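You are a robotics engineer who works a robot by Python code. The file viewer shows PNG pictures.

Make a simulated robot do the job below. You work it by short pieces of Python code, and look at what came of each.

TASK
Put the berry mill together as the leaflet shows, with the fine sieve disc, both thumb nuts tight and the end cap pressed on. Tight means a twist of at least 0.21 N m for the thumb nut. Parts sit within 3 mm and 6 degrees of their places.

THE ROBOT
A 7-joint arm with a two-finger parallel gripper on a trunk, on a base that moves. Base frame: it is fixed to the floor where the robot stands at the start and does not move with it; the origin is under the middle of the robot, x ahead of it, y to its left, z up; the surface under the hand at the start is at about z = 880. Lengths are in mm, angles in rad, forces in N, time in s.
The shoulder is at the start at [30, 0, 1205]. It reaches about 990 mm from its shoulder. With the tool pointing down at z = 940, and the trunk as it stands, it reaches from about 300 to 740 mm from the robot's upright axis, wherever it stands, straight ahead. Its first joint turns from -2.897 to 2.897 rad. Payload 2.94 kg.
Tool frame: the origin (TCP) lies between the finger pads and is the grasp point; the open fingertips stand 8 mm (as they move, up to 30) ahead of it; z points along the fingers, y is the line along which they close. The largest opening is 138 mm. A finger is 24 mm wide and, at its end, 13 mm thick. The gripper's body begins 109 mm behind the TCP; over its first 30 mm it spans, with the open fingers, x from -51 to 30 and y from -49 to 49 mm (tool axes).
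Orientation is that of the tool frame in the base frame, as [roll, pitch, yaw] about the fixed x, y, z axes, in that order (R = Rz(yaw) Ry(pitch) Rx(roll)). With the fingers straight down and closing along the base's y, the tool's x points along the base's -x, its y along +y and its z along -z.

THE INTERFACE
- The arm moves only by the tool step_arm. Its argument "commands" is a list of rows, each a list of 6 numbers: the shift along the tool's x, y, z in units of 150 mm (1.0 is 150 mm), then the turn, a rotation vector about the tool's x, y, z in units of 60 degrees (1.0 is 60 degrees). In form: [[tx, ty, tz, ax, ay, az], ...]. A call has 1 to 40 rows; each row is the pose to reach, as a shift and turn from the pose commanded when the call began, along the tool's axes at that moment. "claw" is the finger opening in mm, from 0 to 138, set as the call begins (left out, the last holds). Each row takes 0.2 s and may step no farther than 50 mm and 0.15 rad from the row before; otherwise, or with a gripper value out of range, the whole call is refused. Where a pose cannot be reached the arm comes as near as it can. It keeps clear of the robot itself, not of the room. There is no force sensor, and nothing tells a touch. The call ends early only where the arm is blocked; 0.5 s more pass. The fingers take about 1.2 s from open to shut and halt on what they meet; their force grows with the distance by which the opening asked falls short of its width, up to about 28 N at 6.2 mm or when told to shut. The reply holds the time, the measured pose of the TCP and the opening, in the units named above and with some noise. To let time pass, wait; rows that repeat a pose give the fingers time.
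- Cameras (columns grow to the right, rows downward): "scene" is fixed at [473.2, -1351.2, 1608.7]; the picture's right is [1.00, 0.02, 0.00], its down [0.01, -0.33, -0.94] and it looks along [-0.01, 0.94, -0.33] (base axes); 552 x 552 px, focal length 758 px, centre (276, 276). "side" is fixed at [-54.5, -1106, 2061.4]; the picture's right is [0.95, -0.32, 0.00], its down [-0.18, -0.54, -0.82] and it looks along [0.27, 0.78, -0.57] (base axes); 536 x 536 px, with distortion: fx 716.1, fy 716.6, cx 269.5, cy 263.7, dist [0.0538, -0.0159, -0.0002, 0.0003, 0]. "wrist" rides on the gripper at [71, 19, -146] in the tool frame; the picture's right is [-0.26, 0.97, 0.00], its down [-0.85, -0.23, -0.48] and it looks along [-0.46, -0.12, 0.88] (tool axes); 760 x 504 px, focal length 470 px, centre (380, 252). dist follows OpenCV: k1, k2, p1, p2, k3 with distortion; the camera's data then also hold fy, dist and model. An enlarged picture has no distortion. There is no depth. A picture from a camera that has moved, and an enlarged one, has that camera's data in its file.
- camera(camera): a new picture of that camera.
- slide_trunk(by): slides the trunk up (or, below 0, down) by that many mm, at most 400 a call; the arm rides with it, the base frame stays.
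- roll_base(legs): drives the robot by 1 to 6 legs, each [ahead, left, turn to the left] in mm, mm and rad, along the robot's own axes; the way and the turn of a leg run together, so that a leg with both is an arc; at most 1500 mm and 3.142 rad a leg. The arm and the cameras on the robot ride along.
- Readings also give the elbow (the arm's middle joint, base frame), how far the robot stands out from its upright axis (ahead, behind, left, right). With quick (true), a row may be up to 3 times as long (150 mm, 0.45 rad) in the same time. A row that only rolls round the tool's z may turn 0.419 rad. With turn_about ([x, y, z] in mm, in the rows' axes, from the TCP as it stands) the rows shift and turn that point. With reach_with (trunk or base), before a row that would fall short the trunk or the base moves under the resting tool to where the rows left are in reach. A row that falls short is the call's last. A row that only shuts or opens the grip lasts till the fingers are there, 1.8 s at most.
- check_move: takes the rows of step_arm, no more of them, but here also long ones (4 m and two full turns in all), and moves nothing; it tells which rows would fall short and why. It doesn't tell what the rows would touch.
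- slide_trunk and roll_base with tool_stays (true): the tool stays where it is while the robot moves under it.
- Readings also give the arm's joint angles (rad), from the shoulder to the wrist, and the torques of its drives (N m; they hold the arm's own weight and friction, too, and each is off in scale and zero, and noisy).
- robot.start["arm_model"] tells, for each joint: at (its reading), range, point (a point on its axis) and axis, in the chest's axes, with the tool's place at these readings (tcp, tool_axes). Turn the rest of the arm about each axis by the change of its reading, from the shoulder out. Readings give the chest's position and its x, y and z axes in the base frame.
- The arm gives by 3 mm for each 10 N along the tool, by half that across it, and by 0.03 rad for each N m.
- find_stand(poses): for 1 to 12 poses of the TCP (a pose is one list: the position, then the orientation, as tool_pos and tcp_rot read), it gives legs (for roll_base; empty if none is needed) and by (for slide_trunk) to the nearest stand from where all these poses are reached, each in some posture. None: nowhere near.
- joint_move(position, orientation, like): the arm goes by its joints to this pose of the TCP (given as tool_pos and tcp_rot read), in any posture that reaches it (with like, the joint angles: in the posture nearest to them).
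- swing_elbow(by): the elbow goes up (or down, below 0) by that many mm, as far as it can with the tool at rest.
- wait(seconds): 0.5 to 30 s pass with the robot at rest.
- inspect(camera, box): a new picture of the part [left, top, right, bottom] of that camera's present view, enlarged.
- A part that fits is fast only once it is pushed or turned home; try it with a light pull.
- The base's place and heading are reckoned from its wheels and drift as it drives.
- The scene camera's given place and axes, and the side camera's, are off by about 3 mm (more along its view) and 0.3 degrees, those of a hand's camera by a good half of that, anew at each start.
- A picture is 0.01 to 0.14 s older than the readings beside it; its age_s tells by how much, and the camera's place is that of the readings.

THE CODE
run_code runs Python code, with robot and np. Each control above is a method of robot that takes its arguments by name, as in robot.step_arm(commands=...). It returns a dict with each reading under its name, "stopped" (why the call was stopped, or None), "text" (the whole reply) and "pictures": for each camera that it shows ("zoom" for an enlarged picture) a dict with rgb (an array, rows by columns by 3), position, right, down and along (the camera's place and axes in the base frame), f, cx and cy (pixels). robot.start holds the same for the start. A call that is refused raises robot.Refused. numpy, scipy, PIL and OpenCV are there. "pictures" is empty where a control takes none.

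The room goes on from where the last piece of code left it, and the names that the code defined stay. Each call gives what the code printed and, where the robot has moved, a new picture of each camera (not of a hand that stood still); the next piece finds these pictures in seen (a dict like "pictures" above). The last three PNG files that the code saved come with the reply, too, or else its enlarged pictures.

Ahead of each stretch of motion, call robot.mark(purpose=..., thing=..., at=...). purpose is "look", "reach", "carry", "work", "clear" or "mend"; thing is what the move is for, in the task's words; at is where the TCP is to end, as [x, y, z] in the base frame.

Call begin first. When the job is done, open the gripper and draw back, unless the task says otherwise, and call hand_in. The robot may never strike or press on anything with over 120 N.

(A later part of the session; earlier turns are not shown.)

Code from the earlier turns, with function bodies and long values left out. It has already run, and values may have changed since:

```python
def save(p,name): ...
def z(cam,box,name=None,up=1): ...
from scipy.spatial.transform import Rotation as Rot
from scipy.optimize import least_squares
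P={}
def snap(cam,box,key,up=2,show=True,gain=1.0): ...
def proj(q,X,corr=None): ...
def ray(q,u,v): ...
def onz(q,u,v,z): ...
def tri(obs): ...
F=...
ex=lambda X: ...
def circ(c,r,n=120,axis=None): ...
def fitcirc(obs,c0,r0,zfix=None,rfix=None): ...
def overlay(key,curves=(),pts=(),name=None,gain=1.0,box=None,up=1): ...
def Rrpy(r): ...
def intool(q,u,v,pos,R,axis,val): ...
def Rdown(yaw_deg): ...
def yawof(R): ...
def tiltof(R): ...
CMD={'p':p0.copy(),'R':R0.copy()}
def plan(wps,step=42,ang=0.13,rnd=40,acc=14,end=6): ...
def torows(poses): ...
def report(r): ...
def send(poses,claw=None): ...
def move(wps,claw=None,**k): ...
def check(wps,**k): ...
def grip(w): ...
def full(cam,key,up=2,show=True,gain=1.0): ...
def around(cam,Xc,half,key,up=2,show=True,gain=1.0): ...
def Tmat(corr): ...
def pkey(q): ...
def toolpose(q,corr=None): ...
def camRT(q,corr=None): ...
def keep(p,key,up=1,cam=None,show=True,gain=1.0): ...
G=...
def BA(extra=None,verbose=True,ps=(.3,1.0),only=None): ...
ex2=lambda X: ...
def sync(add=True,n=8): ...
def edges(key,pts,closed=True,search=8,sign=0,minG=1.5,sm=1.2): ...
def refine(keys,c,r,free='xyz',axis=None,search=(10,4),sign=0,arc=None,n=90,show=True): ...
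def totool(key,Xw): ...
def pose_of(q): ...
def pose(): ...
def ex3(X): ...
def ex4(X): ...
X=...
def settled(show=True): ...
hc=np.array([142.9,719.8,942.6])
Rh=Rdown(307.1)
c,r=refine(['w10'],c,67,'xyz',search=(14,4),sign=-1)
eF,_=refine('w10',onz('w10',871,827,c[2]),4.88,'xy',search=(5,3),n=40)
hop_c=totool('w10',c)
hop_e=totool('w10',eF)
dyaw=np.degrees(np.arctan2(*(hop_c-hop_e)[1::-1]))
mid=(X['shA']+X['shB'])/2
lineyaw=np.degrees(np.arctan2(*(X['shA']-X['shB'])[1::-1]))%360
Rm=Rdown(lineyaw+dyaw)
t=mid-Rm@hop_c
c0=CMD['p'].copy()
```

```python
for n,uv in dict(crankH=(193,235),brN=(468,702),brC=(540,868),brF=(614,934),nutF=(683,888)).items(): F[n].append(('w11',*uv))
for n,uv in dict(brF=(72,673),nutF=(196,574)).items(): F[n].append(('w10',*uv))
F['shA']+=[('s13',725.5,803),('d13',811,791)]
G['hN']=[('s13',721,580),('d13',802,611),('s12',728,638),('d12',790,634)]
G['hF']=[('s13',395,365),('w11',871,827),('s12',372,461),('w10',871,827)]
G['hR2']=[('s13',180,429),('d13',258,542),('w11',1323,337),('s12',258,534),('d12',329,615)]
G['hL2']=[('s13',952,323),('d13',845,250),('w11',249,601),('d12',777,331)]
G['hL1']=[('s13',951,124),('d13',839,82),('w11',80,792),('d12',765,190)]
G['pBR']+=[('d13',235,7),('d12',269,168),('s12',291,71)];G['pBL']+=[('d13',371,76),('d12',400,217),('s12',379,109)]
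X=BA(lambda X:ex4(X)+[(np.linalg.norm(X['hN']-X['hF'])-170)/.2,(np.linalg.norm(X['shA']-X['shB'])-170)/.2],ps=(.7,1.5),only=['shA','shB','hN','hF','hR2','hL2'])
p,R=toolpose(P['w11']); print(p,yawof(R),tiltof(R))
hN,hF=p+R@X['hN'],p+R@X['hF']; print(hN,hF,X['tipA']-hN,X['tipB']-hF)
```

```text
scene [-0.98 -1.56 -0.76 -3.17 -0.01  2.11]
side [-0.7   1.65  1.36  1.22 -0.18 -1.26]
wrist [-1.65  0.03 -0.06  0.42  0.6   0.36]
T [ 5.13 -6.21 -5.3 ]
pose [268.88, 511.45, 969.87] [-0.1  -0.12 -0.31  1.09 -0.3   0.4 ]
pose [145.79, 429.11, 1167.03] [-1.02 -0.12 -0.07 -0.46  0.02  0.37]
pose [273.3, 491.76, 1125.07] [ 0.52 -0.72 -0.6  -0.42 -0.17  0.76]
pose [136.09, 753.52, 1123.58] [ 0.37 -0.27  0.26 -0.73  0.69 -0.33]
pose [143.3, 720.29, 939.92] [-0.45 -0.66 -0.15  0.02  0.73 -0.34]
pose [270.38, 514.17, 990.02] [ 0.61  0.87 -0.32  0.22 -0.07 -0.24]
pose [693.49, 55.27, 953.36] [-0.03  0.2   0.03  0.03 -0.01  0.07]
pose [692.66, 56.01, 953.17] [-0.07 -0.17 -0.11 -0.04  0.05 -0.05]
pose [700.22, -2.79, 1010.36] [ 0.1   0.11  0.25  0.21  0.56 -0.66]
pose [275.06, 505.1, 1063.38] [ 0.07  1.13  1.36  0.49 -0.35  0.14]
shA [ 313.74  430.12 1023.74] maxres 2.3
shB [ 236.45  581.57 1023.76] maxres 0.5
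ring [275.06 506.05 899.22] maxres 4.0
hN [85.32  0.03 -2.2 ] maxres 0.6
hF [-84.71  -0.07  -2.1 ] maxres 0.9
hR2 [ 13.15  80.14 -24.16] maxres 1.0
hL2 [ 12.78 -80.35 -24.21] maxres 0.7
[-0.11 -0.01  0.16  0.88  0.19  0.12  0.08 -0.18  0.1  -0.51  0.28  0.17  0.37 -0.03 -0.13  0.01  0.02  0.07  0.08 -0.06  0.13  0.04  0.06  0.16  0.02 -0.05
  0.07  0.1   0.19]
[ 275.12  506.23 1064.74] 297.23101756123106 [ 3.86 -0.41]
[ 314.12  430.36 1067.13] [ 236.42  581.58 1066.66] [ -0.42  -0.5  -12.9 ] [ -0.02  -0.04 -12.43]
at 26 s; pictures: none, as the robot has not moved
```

```python
Rm=Rdown(lineyaw-0.12); t=CMD['p']+[-.22,-.27,0]
move([([t[0],t[1],1052],Rm)],step=5,end=4); settled()
around('wrist',X['tipB'],70,'w12',up=1.5,gain=1.2);around('scene',[*mid[:2],1050],42,'s14',gain=1.2)
```

```text
t 26.6 stop None pos [ 275.6  505.5 1050.5] yaw 297.15 tilt [ 1.9 -2.4] w 133.2 | err [ 1.15 -1.01 -1.5 ] [-2.4  -1.89  3.08]
   q [-0.5   0.38  0.08  1.9  -0.04  0.86 -1.43] tau [  0.03 -16.66   1.12  -9.86   0.07  -0.12  -0.02] chest [-134.0, 258.8, 1204.5]
   settled [ 275.14  506.27 1050.89] yaw 297.25 tilt [2.29 0.33] err [ 0.69 -0.24 -1.11] [ 0.32 -2.29  4.9 ]
at 27 s; pictures: scene, wrist, side, w12.png, s14.png
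```

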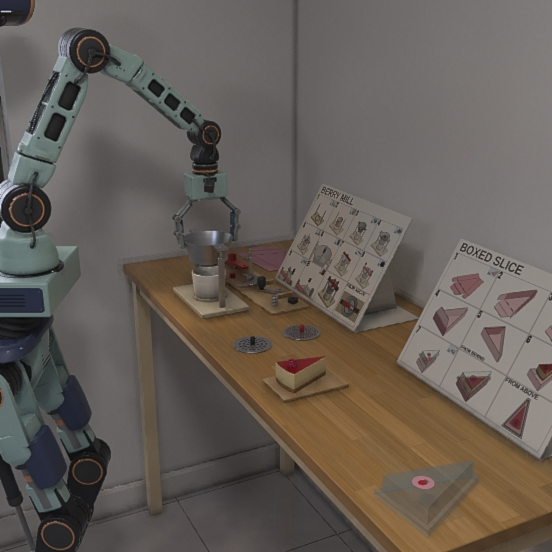

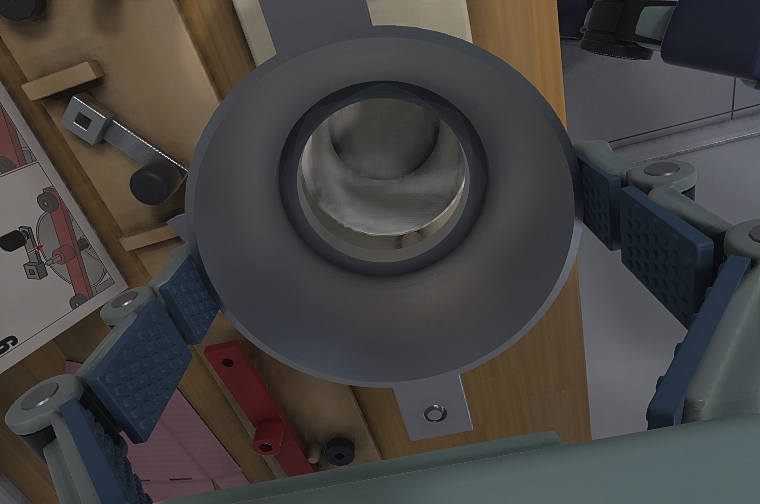

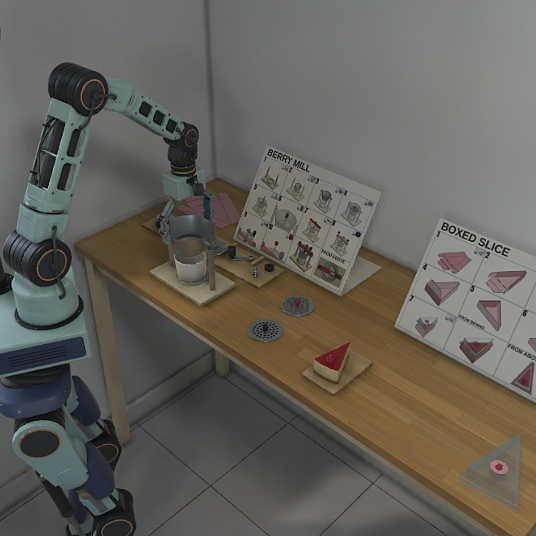

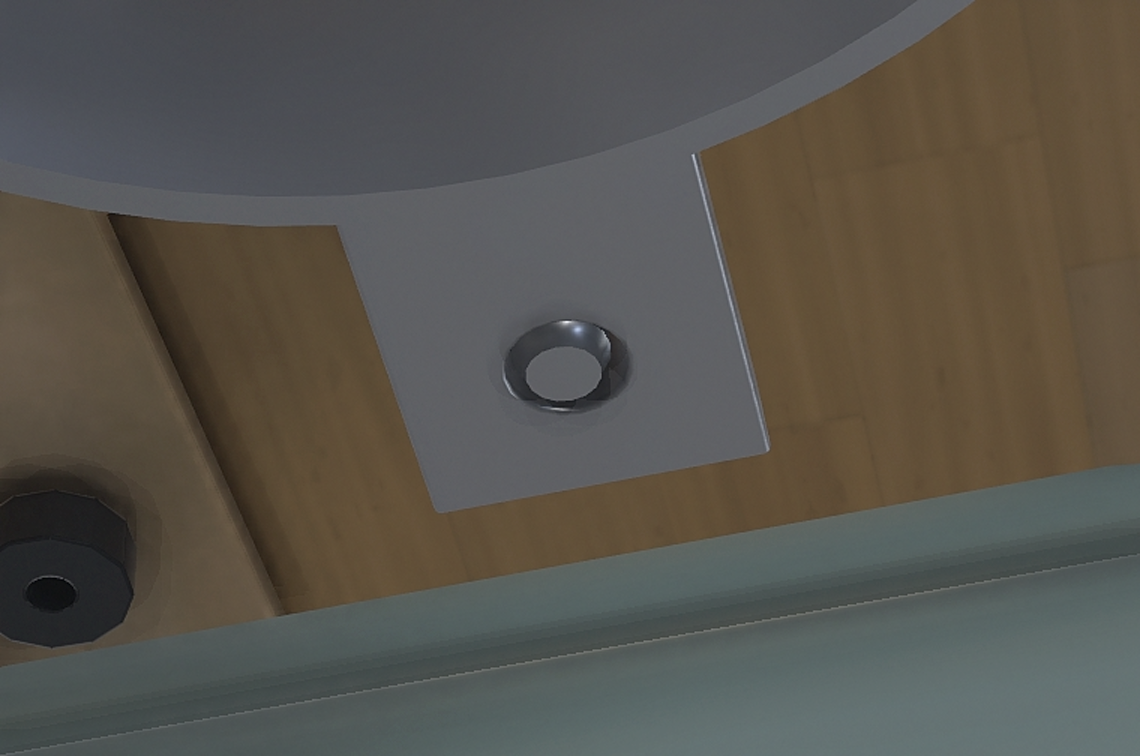

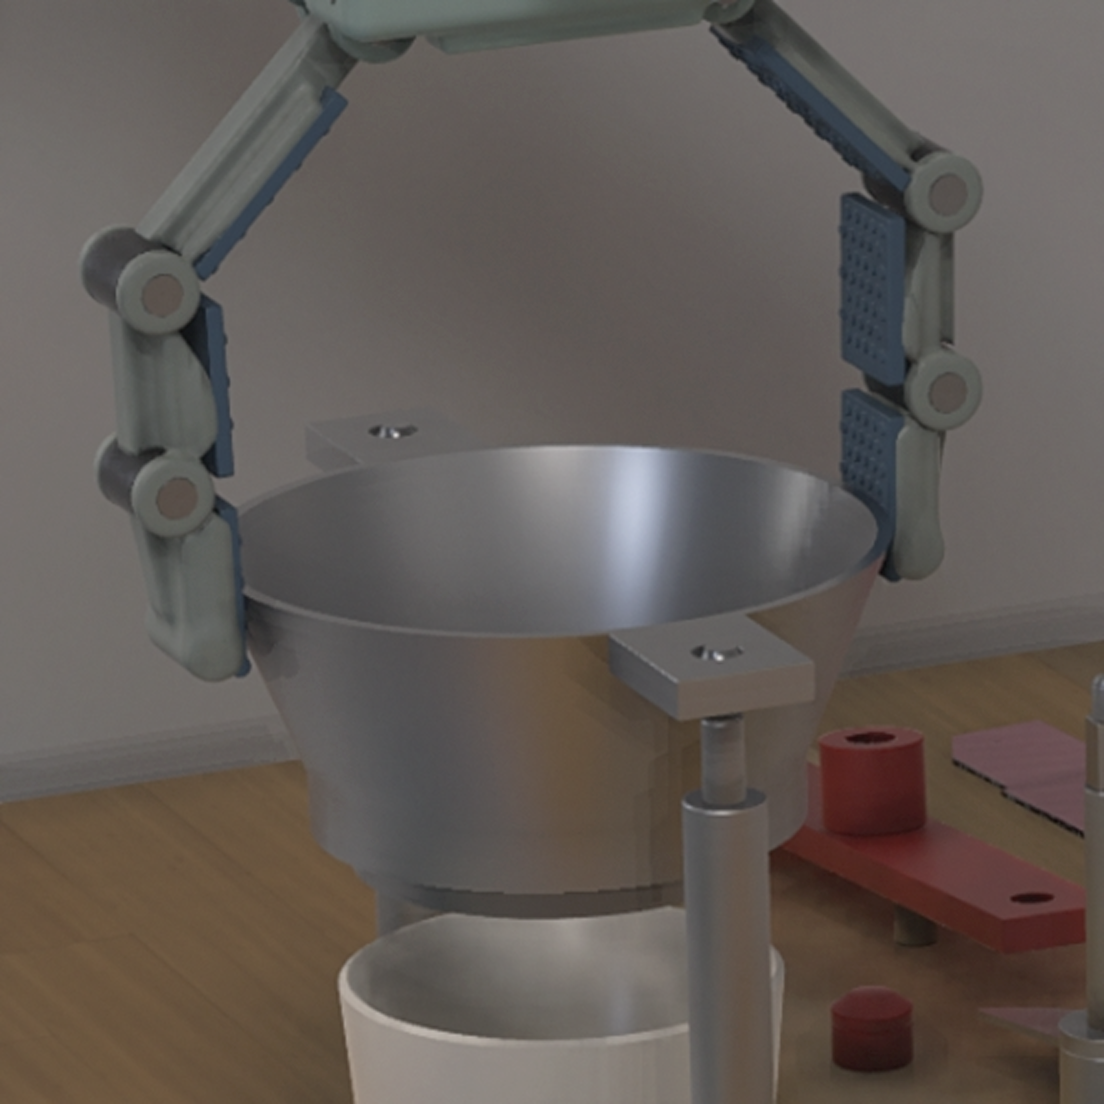

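```python
move([([t[0],t[1],1030.0],Rm)],step=7,end=3); settled()
around('scene',[*mid[:2],1030],42,'s15',gain=1.2); print(X['redpin'],X['blackpin'])
```

```text
t 27.8 stop None pos [ 274.4  506.4 1029.6] yaw 297.43 tilt [ 1.91 -2.39] w 132.2 | err [-0.05 -0.11 -0.4 ] [-2.4  -1.9   8.08]
   q [-0.5   0.42  0.08  1.92 -0.05  0.8  -1.43] tau [  0.18 -18.15   1.16  -8.63   0.13  -0.25  -0.01] chest [-134.2, 258.9, 1204.2]
   settled [ 272.97  506.28 1029.98] yaw 297.31 tilt [ 3.61 -0.91] err [-1.49 -0.24 -0.02] [-0.92 -3.6   5.87]
[512.04 301.19 898.61] [398.2  231.35 898.68]
at 28 s; pictures: scene, wrist, side, s15.png
```

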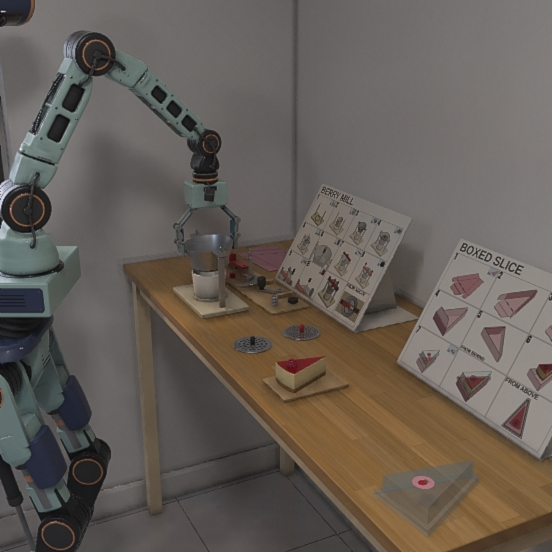

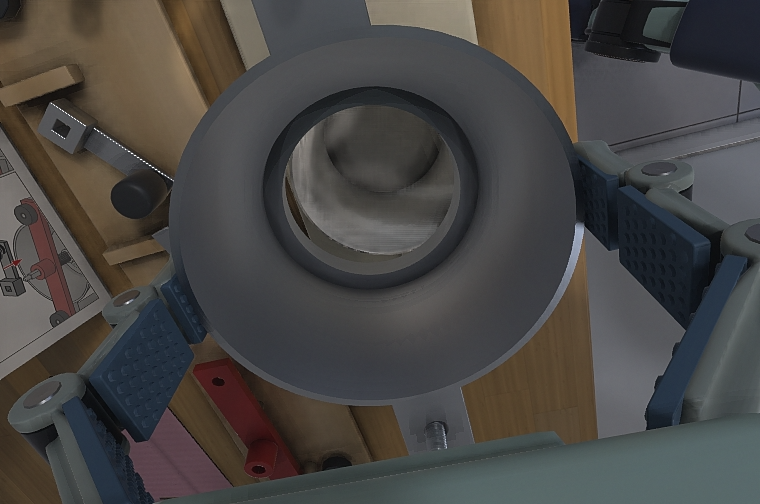

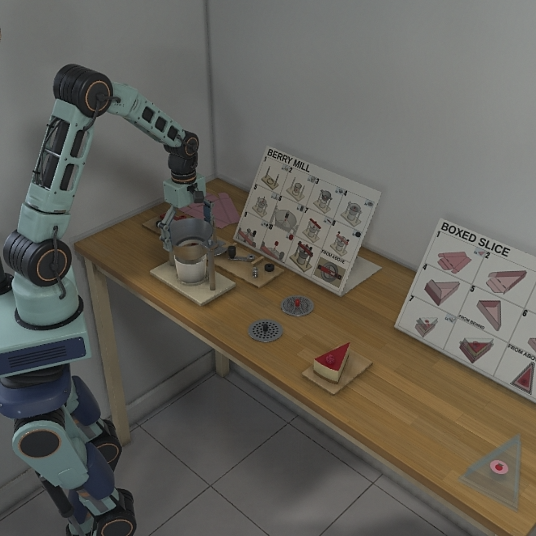

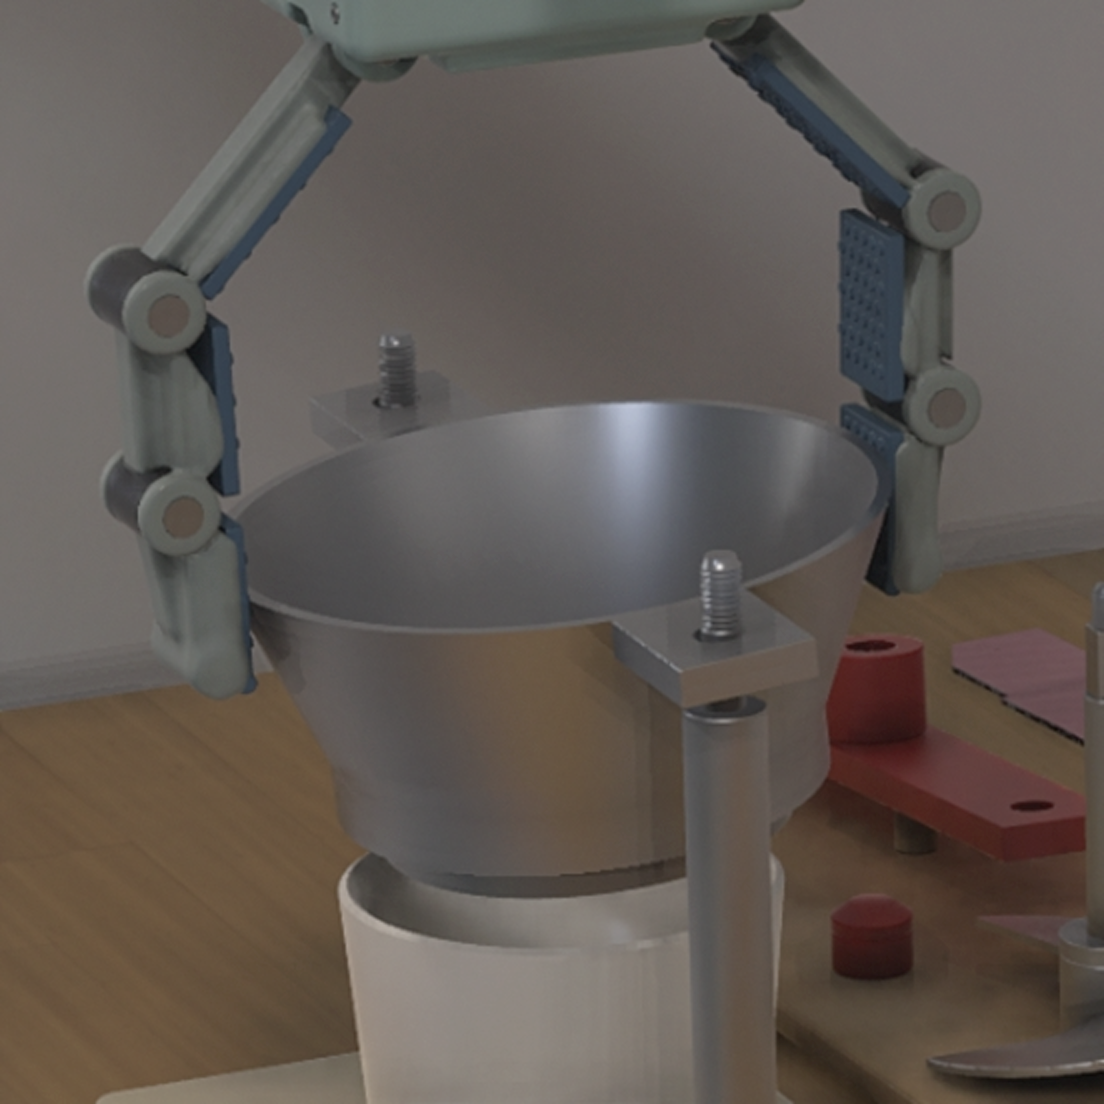

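```python
full('wrist','w13',show=False); around('side',[*mid[:2],1020],42,'d15',gain=1.2)
def fitpose(keys,curves,x0,search=(12,4),sign=0,free=range(6)):
    """curves: list of closed 3D point arrays in the part's frame; x: position, rotvec(mrad)"""
    x=np.array(x0,float); free=list(free)
    def W(x,c): return x[:3]+c@Rot.from_rotvec(x[3:]/1000).as_matrix().T
    for sr in search:
        E=[(k,c,edges(k,W(x,c),search=sr,sign=sign)) for k in keys for c in curves]
        def res(y):
            w=x.copy();w[free]=y;o=[]
            for k,c,e in E:
                uv=proj(k,W(w,c)); o+=[(uv[i]-p)@n for i,p,n in e]
            return np.array(o)
        s=least_squares(res,x[free],loss='cauchy',x_scale=np.array([1,1,1,10,10,10])[free]); x[free]=s.x
    print('fit',x,'n',len(s.fun),'inl',int((abs(s.fun)<1.5).sum())); return x,[W(x,c) for c in curves]
ax=np.array([-.456,.89,0])
x,cv=fitpose(['w13','s15','d15'],[circ([0,0,0],67)],[275,506,1037,*(-80*ax)],free=range(5),search=(14,8,4))
overlay('d15',cv,gain=1.2); around('scene',X['shA'],20,'s16',gain=1.3); around('scene',[*mid[:2],970],24,'s17',gain=1.3)
```

```text
fit [ 273.92  505.59 1039.03   24.21  -81.76   -0.  ] n 276 inl 126
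at 28 s; pictures: d15.png, s16.png, s17.png
```

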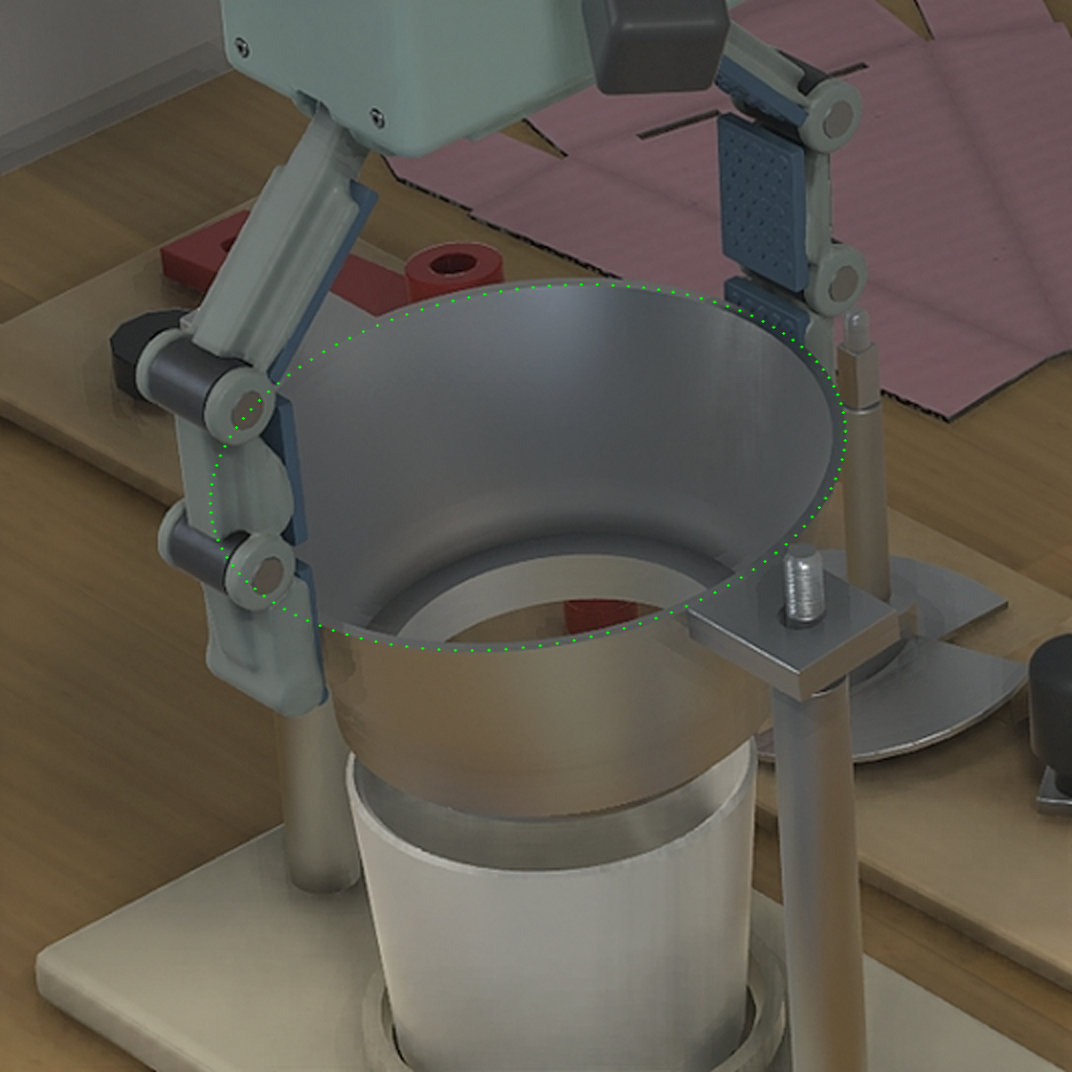

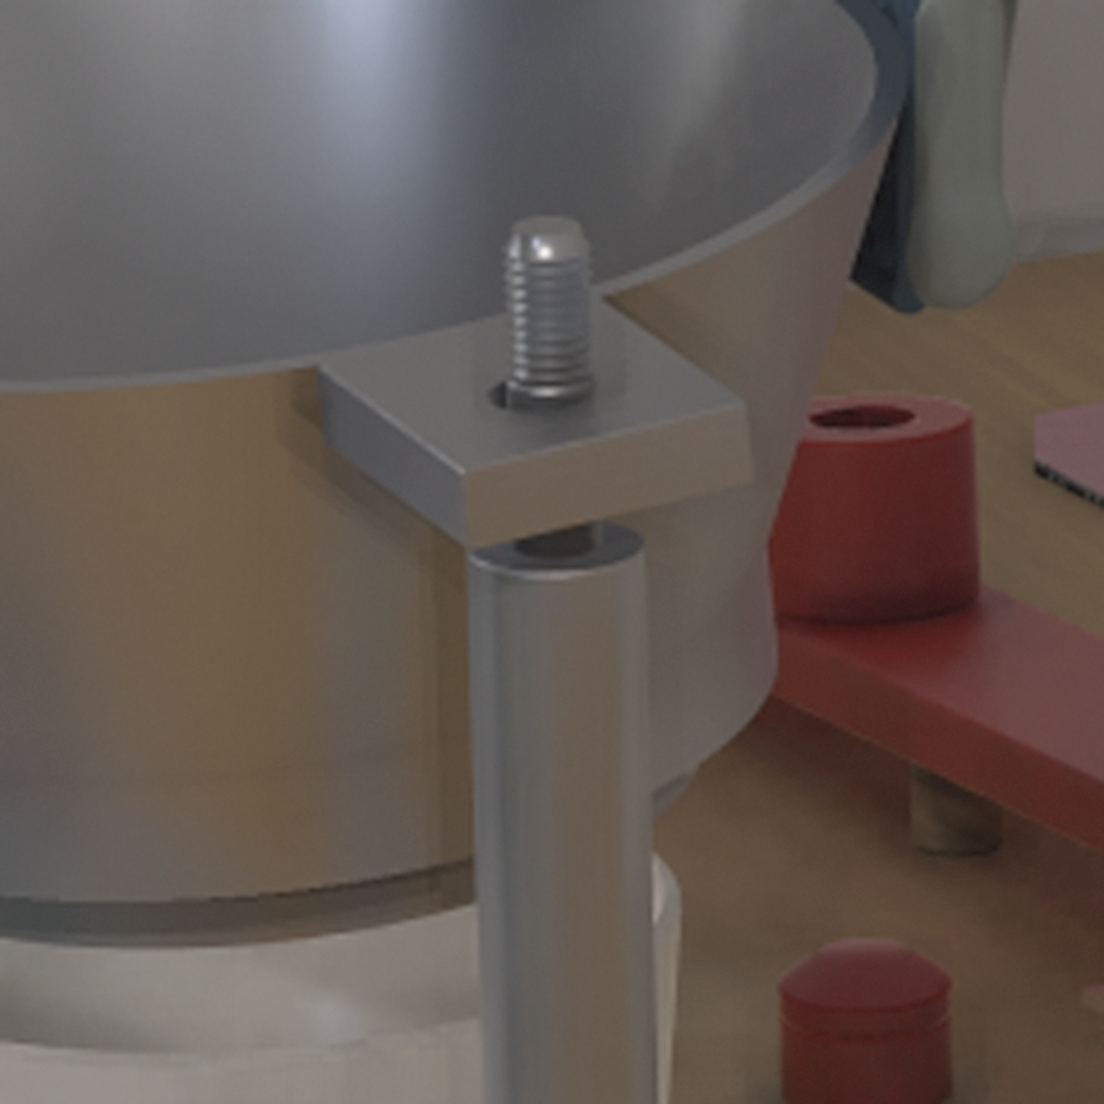

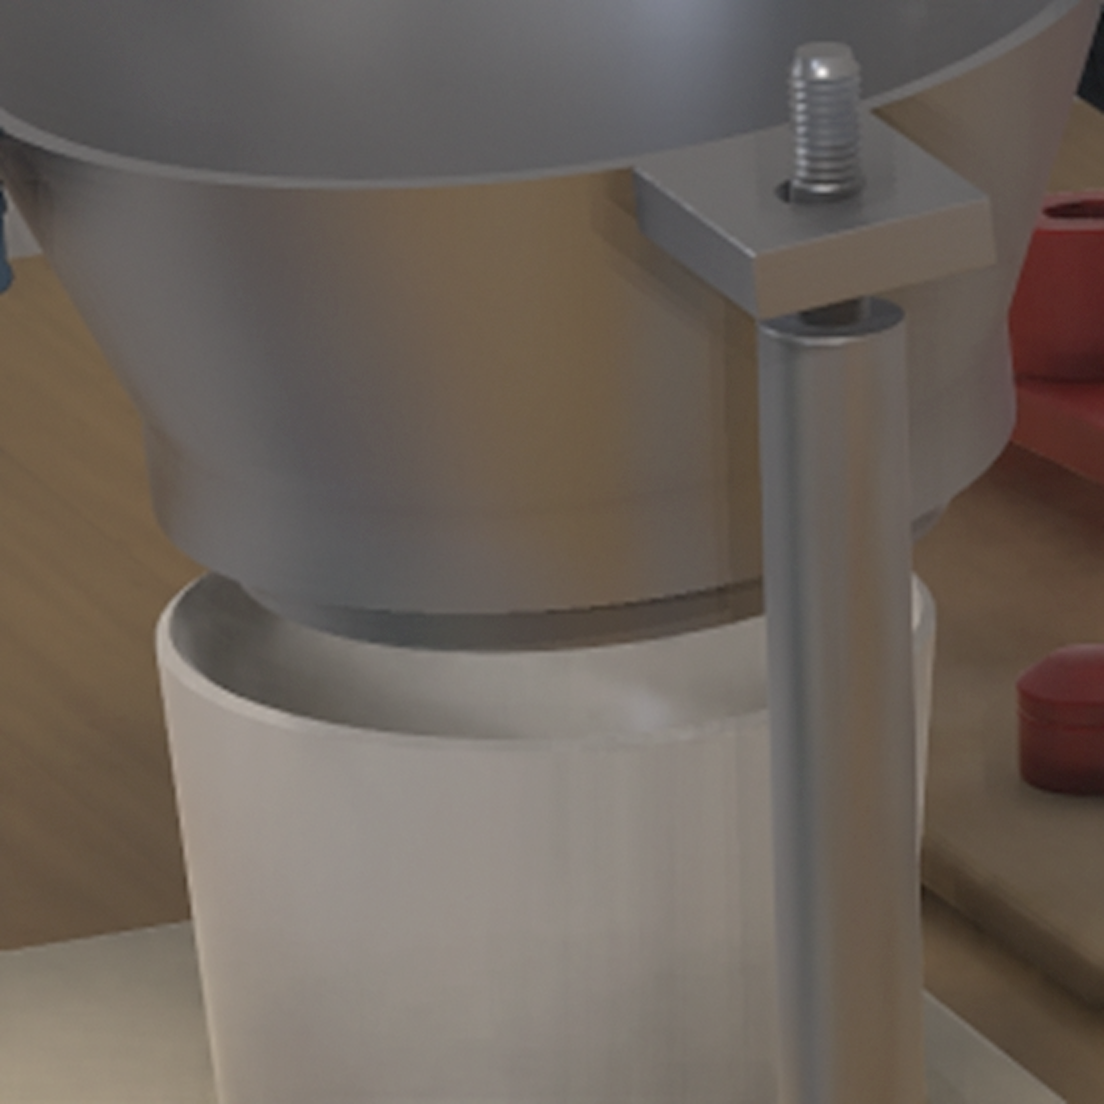

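```python
nvec=np.array([.89,.456,0]); dvec=np.array([-.456,.89,0])
move([(CMD['p']+.7*nvec+[0,0,-5],Rm)],step=3,end=3)
robot.mark(purpose='clear',thing='hopper',at=[t[0],t[1],1090])
grip(138); settled()
around('scene',[*mid[:2],1020],42,'s18',gain=1.2)
```

```text
t 28.6 stop None pos [ 274.9  505.5 1024.1] yaw 297.26 tilt [ 3.25 -2.83] w 132.2 | err [-0.17 -1.33 -0.9 ] [-2.83 -3.24  5.08]
   q [-0.5   0.43  0.08  1.93 -0.05  0.79 -1.42] tau [ -0.18 -17.3    0.39  -9.39   0.05  -0.25   0.02] chest [-134.2, 259.0, 1204.4]
t 29.1 stop None pos [ 275.1  505.7 1024.1] yaw 296.92 tilt [ 4.56 -1.05] w 137.9 | err [ 0.03 -1.13 -0.9 ] [-1.05 -4.56 -0.92]
   q [-0.5   0.43  0.08  1.93 -0.05  0.79 -1.42] tau [ -0.11 -17.01   0.33  -7.93  -0.12  -0.1   -0.04] chest [-134.3, 258.9, 1204.5]
   settled [ 273.41  506.32 1024.48] yaw 296.80 tilt [ 3.62 -0.87] err [-1.66 -0.52 -0.52] [-0.87 -3.62 -3.03]
at 30 s; pictures: scene, wrist, side, s18.png
```

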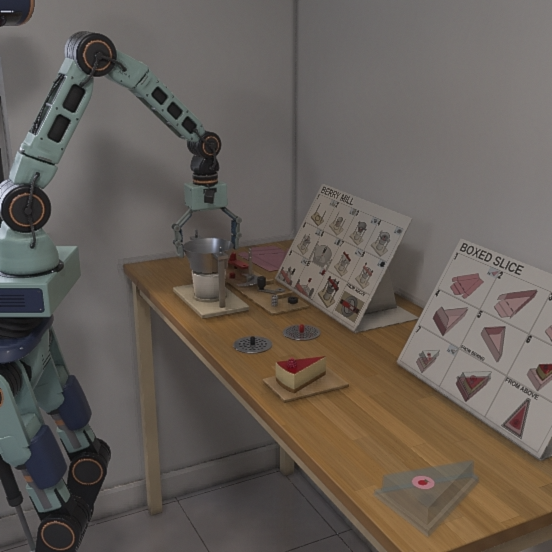

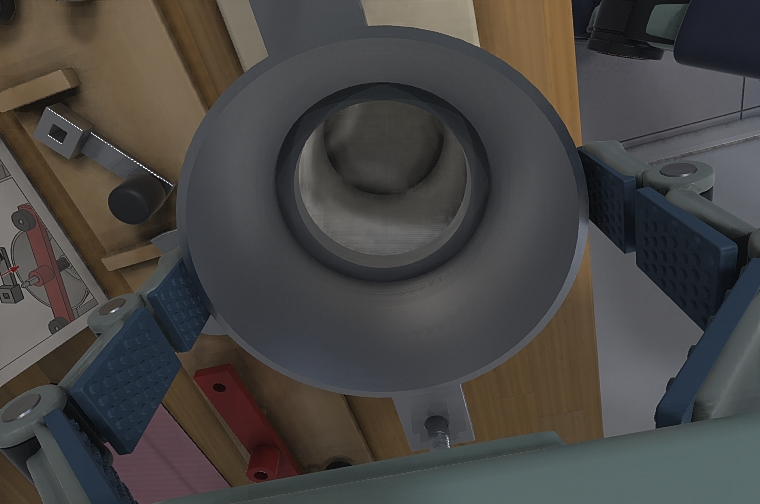

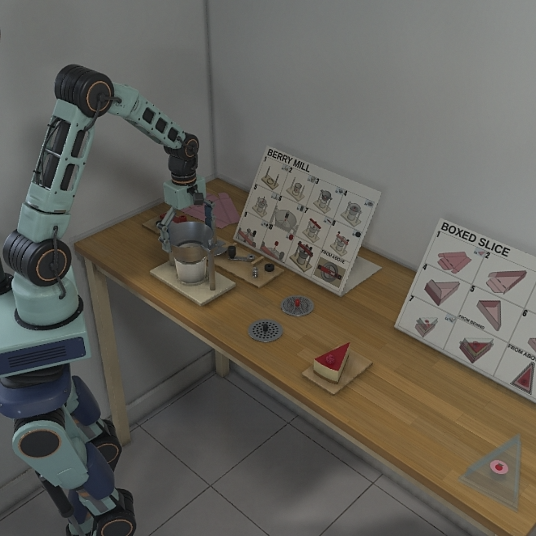

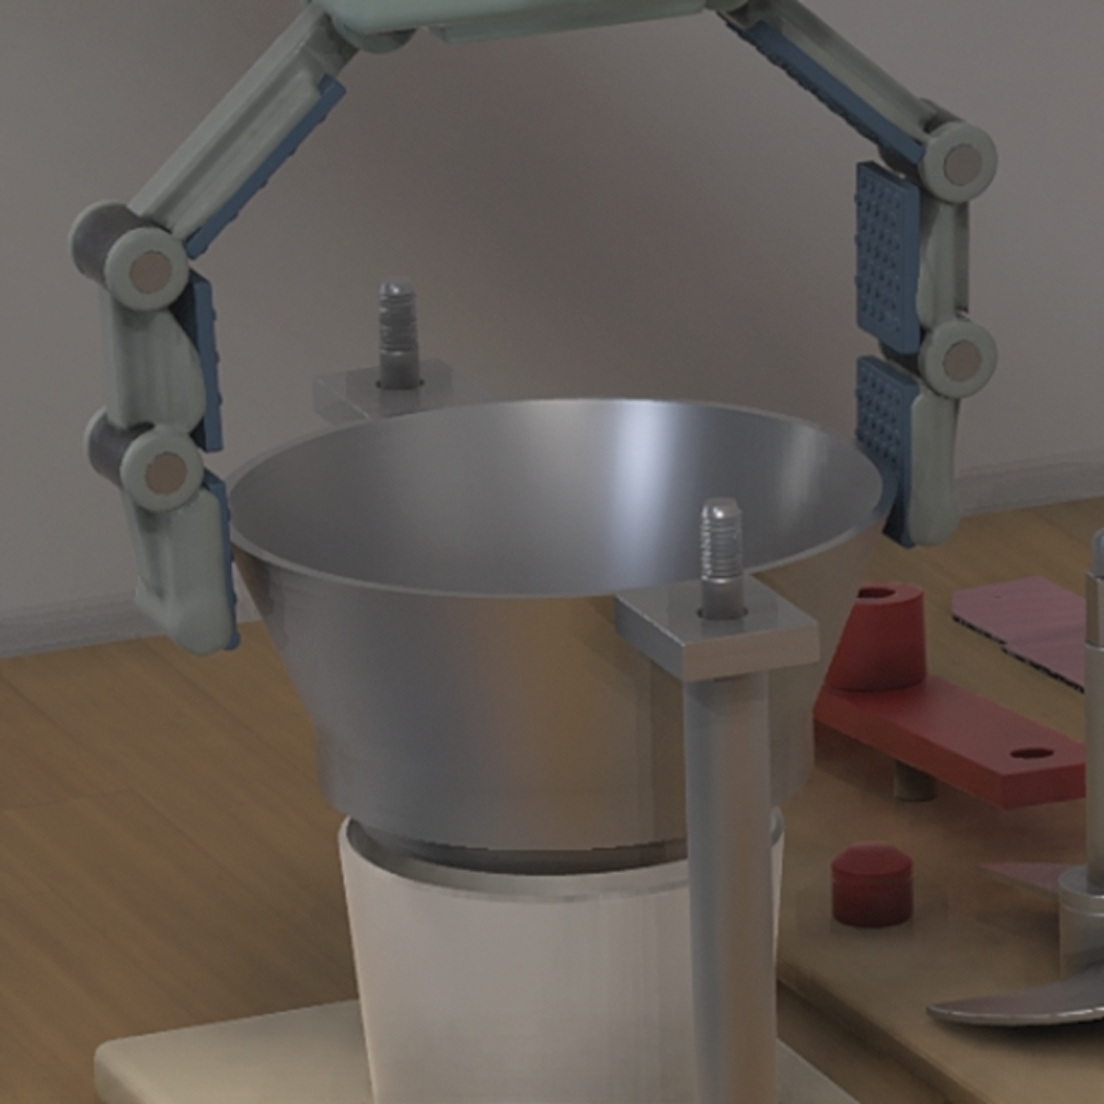

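```python
full('wrist','w14',show=False); around('side',[*mid[:2],1020],42,'d18',show=False)
hopc,_=refine(['w14','s18','d18'],[*mid[:2],1032],67,'xyz',search=(10,4))
print(totool('w14',hopc))
R297=Rdown(297.1)
move([([t[0],t[1],1075],R297)],step=25,end=12)
dp=X['redpin'].copy()
robot.mark(purpose='reach',thing='fine sieve disc',at=[dp[0],dp[1],916])
move([([t[0]+10,t[1]-8,1115],R297),([400,395,1105],R297),([dp[0],dp[1],1010],R297),([dp[0],dp[1],945],R297)],claw=34,rnd=60,end=4)
settled()
full('wrist','w15')
around('scene',dp+[0,0,40],35,'s19',gain=1.2);around('side',dp+[0,0,40],35,'d19',gain=1.2)
```

```text
refine ['w14', 's18', 'd18'] [ 274.41  505.93 1032.4    67.  ] n 209 inl 136 med 0.81
[ 0.82 -0.74 -7.91]
t 30.8 stop None pos [ 274.6  508.3 1074.3] yaw 297.20 tilt [ 0.39 -2.05] w 137.9 | err [ 0.15  1.79 -0.7 ] [-2.05 -0.39  1.81]
   q [-0.49  0.35  0.1   1.88 -0.04  0.92 -1.43] tau [ -0.58 -16.21  -0.02  -8.68  -0.08  -0.25   0.04] chest [-134.2, 258.9, 1204.4]
t 33.8 stop None pos [511.7 300.  944.7] yaw 297.20 tilt [2.31 1.19] w 33.7 | err [-0.34 -1.19 -0.3 ] [ 1.18 -2.31  1.81]
   q [-0.06  0.94  0.    1.24  0.    0.96 -1.98] tau [ -0.43 -25.53  -0.24  -9.01  -0.03  -0.31  -0.04] chest [-134.4, 258.9, 1204.0]
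   settled [509.85 300.7  944.01] yaw 297.27 tilt [1.79 3.31] err [-2.2  -0.49 -0.99] [ 3.31 -1.8   3.  ]
at 34 s; pictures: scene, wrist, side, w15.png, s19.png, d19.png
```

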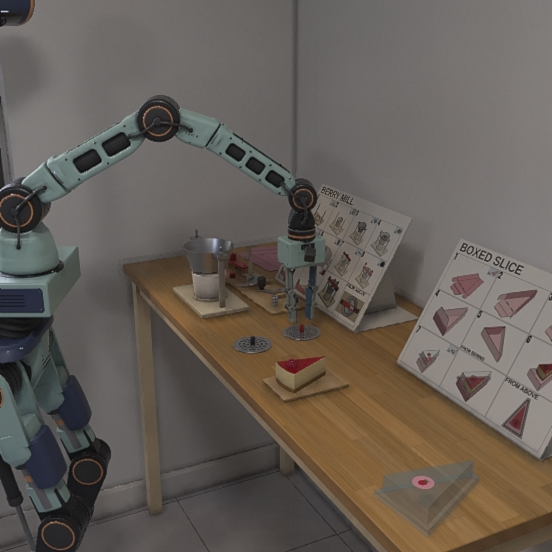

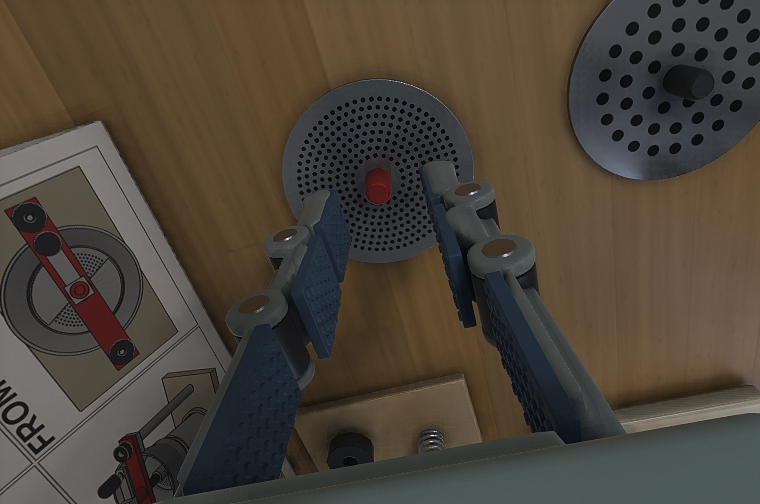

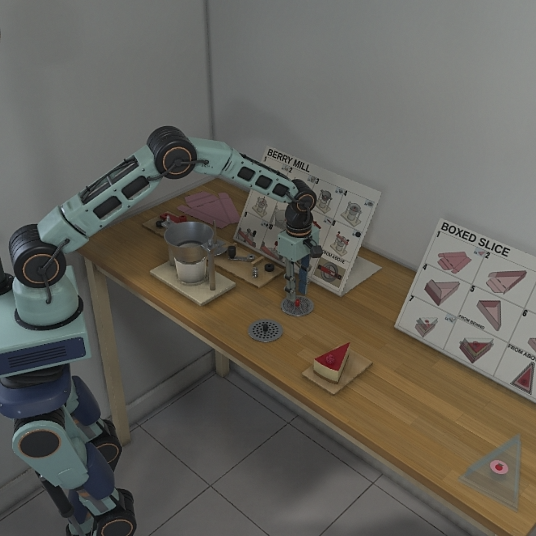

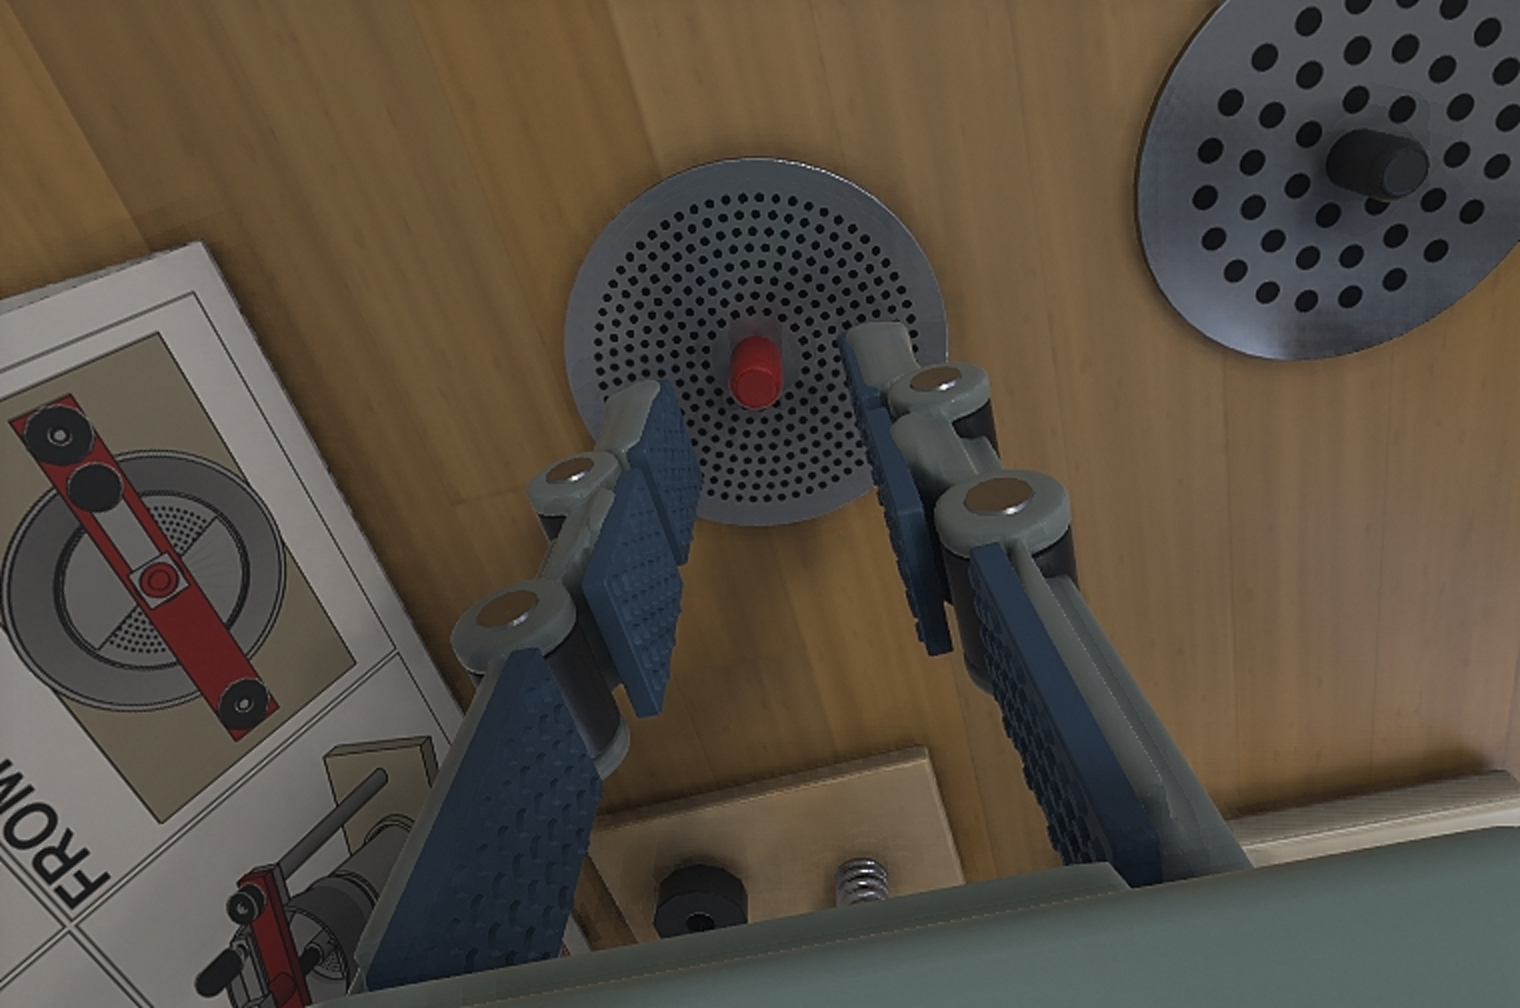

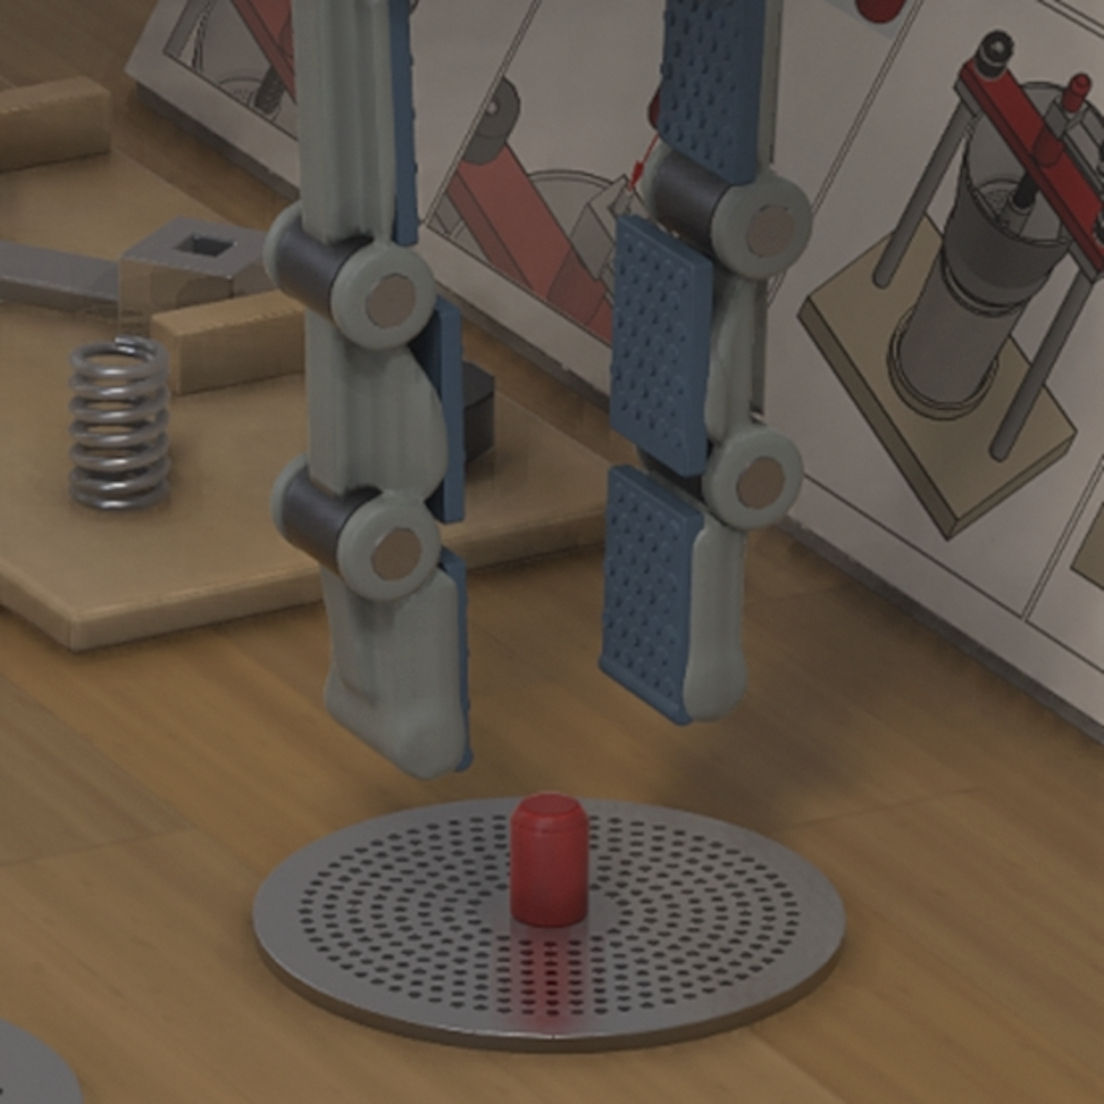

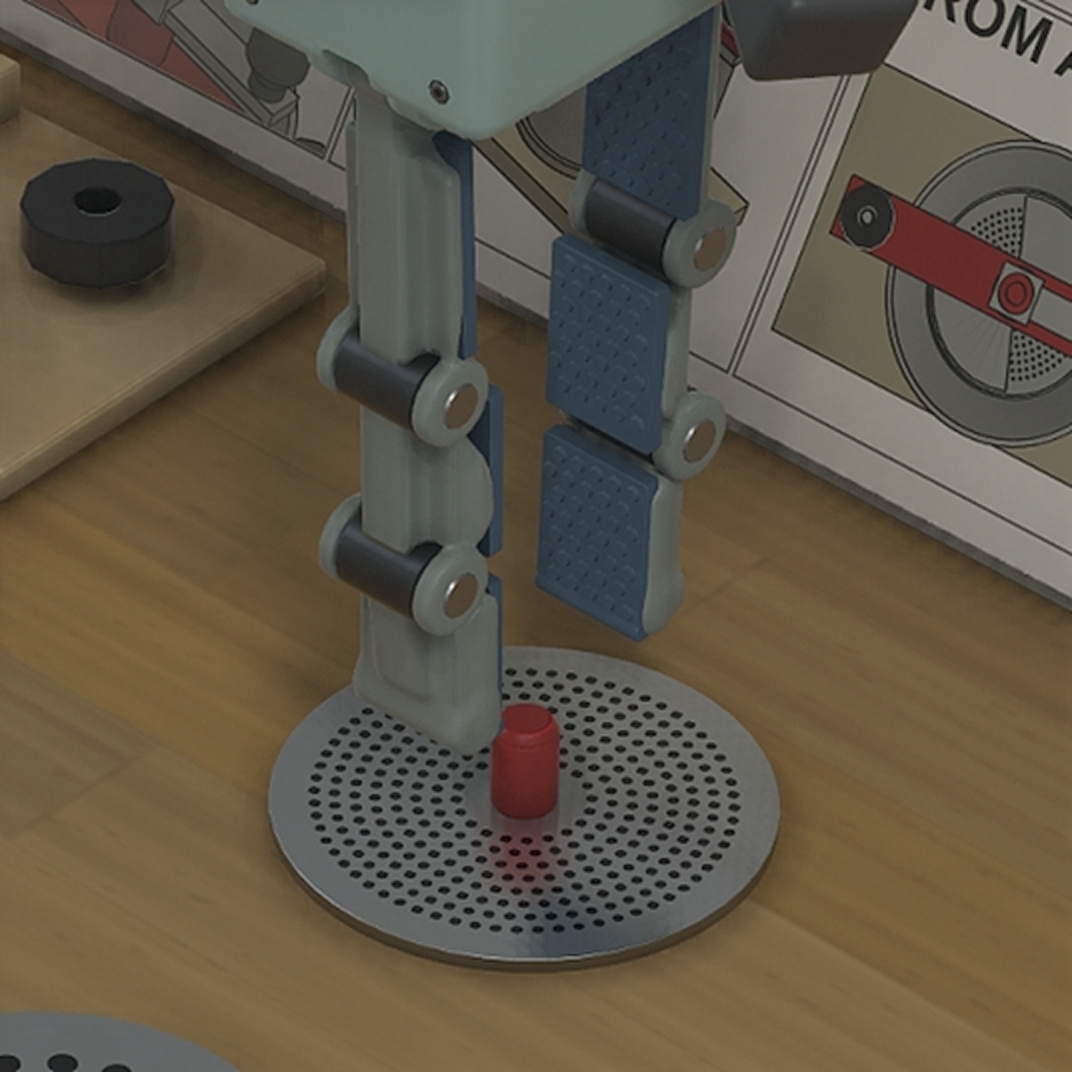

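```python
F['redpin']=[('w15',756,388),('s19',550,804),('d19',526,719)]
F['blackpin'].append(('w15',1405,172))
G['nR2']=[('w15',935,378),('s19',395,554),('d19',461,595)];G['nL2']=[('w15',568,471),('s19',760,483),('d19',699,441)]
G['nR1']=[('w15',998,496),('s19',391,300),('d19',462,406)];G['nL1']=[('w15',508,609),('s19',770,232),('d19',710,249)]
G['ntipL']=[('w15',668,380),('s19',686,722),('d19',642,639)]
G['pBL'].append(('d19',439,91))
ex5=lambda X:ex4(X)+[(np.linalg.norm(X['hN']-X['hF'])-170)/.2,(np.linalg.norm(X['shA']-X['shB'])-170)/.2]
X=BA(ex5,ps=(.7,1.5),only=['shA','shB','redpin','nR2','nL2','nR1','nL1','ntipL'])
dc,dr=refine(['w15','s19','d19'],[*X['redpin'][:2],882],41.5,'xyzr',search=(10,4))
print(totool('w15',dc),totool('w15',X['redpin']))
snap('wrist',[0,160,190,400],'lf',up=2,gain=1.3)
```

```text
scene [-0.81 -1.44 -0.41 -3.1  -0.11  2.26]
side [-0.69  1.64  1.68  1.21 -0.19 -1.14]
wrist [-1.64  0.01 -0.19  0.46  0.5   0.23]
T [ 5.14 -5.94 -4.93]
pose [268.88, 511.45, 969.87] [-0.12 -0.15 -0.38  1.15 -0.31  0.42]
pose [145.79, 429.11, 1167.03] [-0.91 -0.18 -0.15 -0.41 -0.06  0.25]
pose [273.3, 491.76, 1125.07] [ 0.49 -0.7  -0.68 -0.46 -0.1   0.74]
pose [143.3, 720.29, 939.92] [-0.53 -0.56 -0.16  0.11  0.81 -0.2 ]
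pose [692.66, 56.01, 953.17] [-0.1  -0.18 -0.14 -0.04  0.06 -0.05]
pose [509.85, 300.7, 944.01] [ 0.12 -0.28  0.63 -0.58 -0.54 -0.31]
pose [700.22, -2.79, 1010.36] [ 0.13  0.17  0.08  0.3   0.53 -0.73]
pose [136.09, 753.52, 1123.58] [ 0.3  -0.18  0.22 -0.61  0.84 -0.21]
pose [270.38, 514.17, 990.02] [ 0.59  0.88 -0.4   0.3  -0.02 -0.27]
pose [693.49, 55.27, 953.36] [-0.06  0.19  0.    0.02  0.01  0.07]
pose [275.06, 505.1, 1063.38] [ 0.06  1.39  1.26  0.56 -0.25  0.35]
shA [ 313.8   430.33 1023.79] maxres 2.3
shB [ 236.46  581.76 1023.81] maxres 0.5
ring [275.08 506.24 899.3 ] maxres 4.1
redpin [512.34 301.84 898.52] maxres 0.8
nR2 [13.3  30.74 -5.63] maxres 1.3
nL2 [ 12.99 -31.01  -5.32] maxres 1.5
nR1 [ 13.28  31.62 -45.72] maxres 0.6
nL1 [ 13.12 -31.85 -45.29] maxres 0.1
ntipL [ 12.02 -18.69  31.31] maxres 6.2
[-0.12 -0.02  0.15  0.87  0.18  0.13  0.03 -0.44  0.13 -0.5   0.24  0.15  0.34 -0.02 -0.11  0.    0.03  0.05  0.08 -0.06  0.12  0.03  0.07  0.13 -0.08 -0.07
  0.02  0.07  0.16]
refine ['w15', 's19', 'd19'] [513.35 306.09 880.55  41.31] n 143 inl 66 med 1.68
[-3.4  -5.39 64.12] [-0.11 -2.6  46.14]
at 34 s; pictures: lf.png
```

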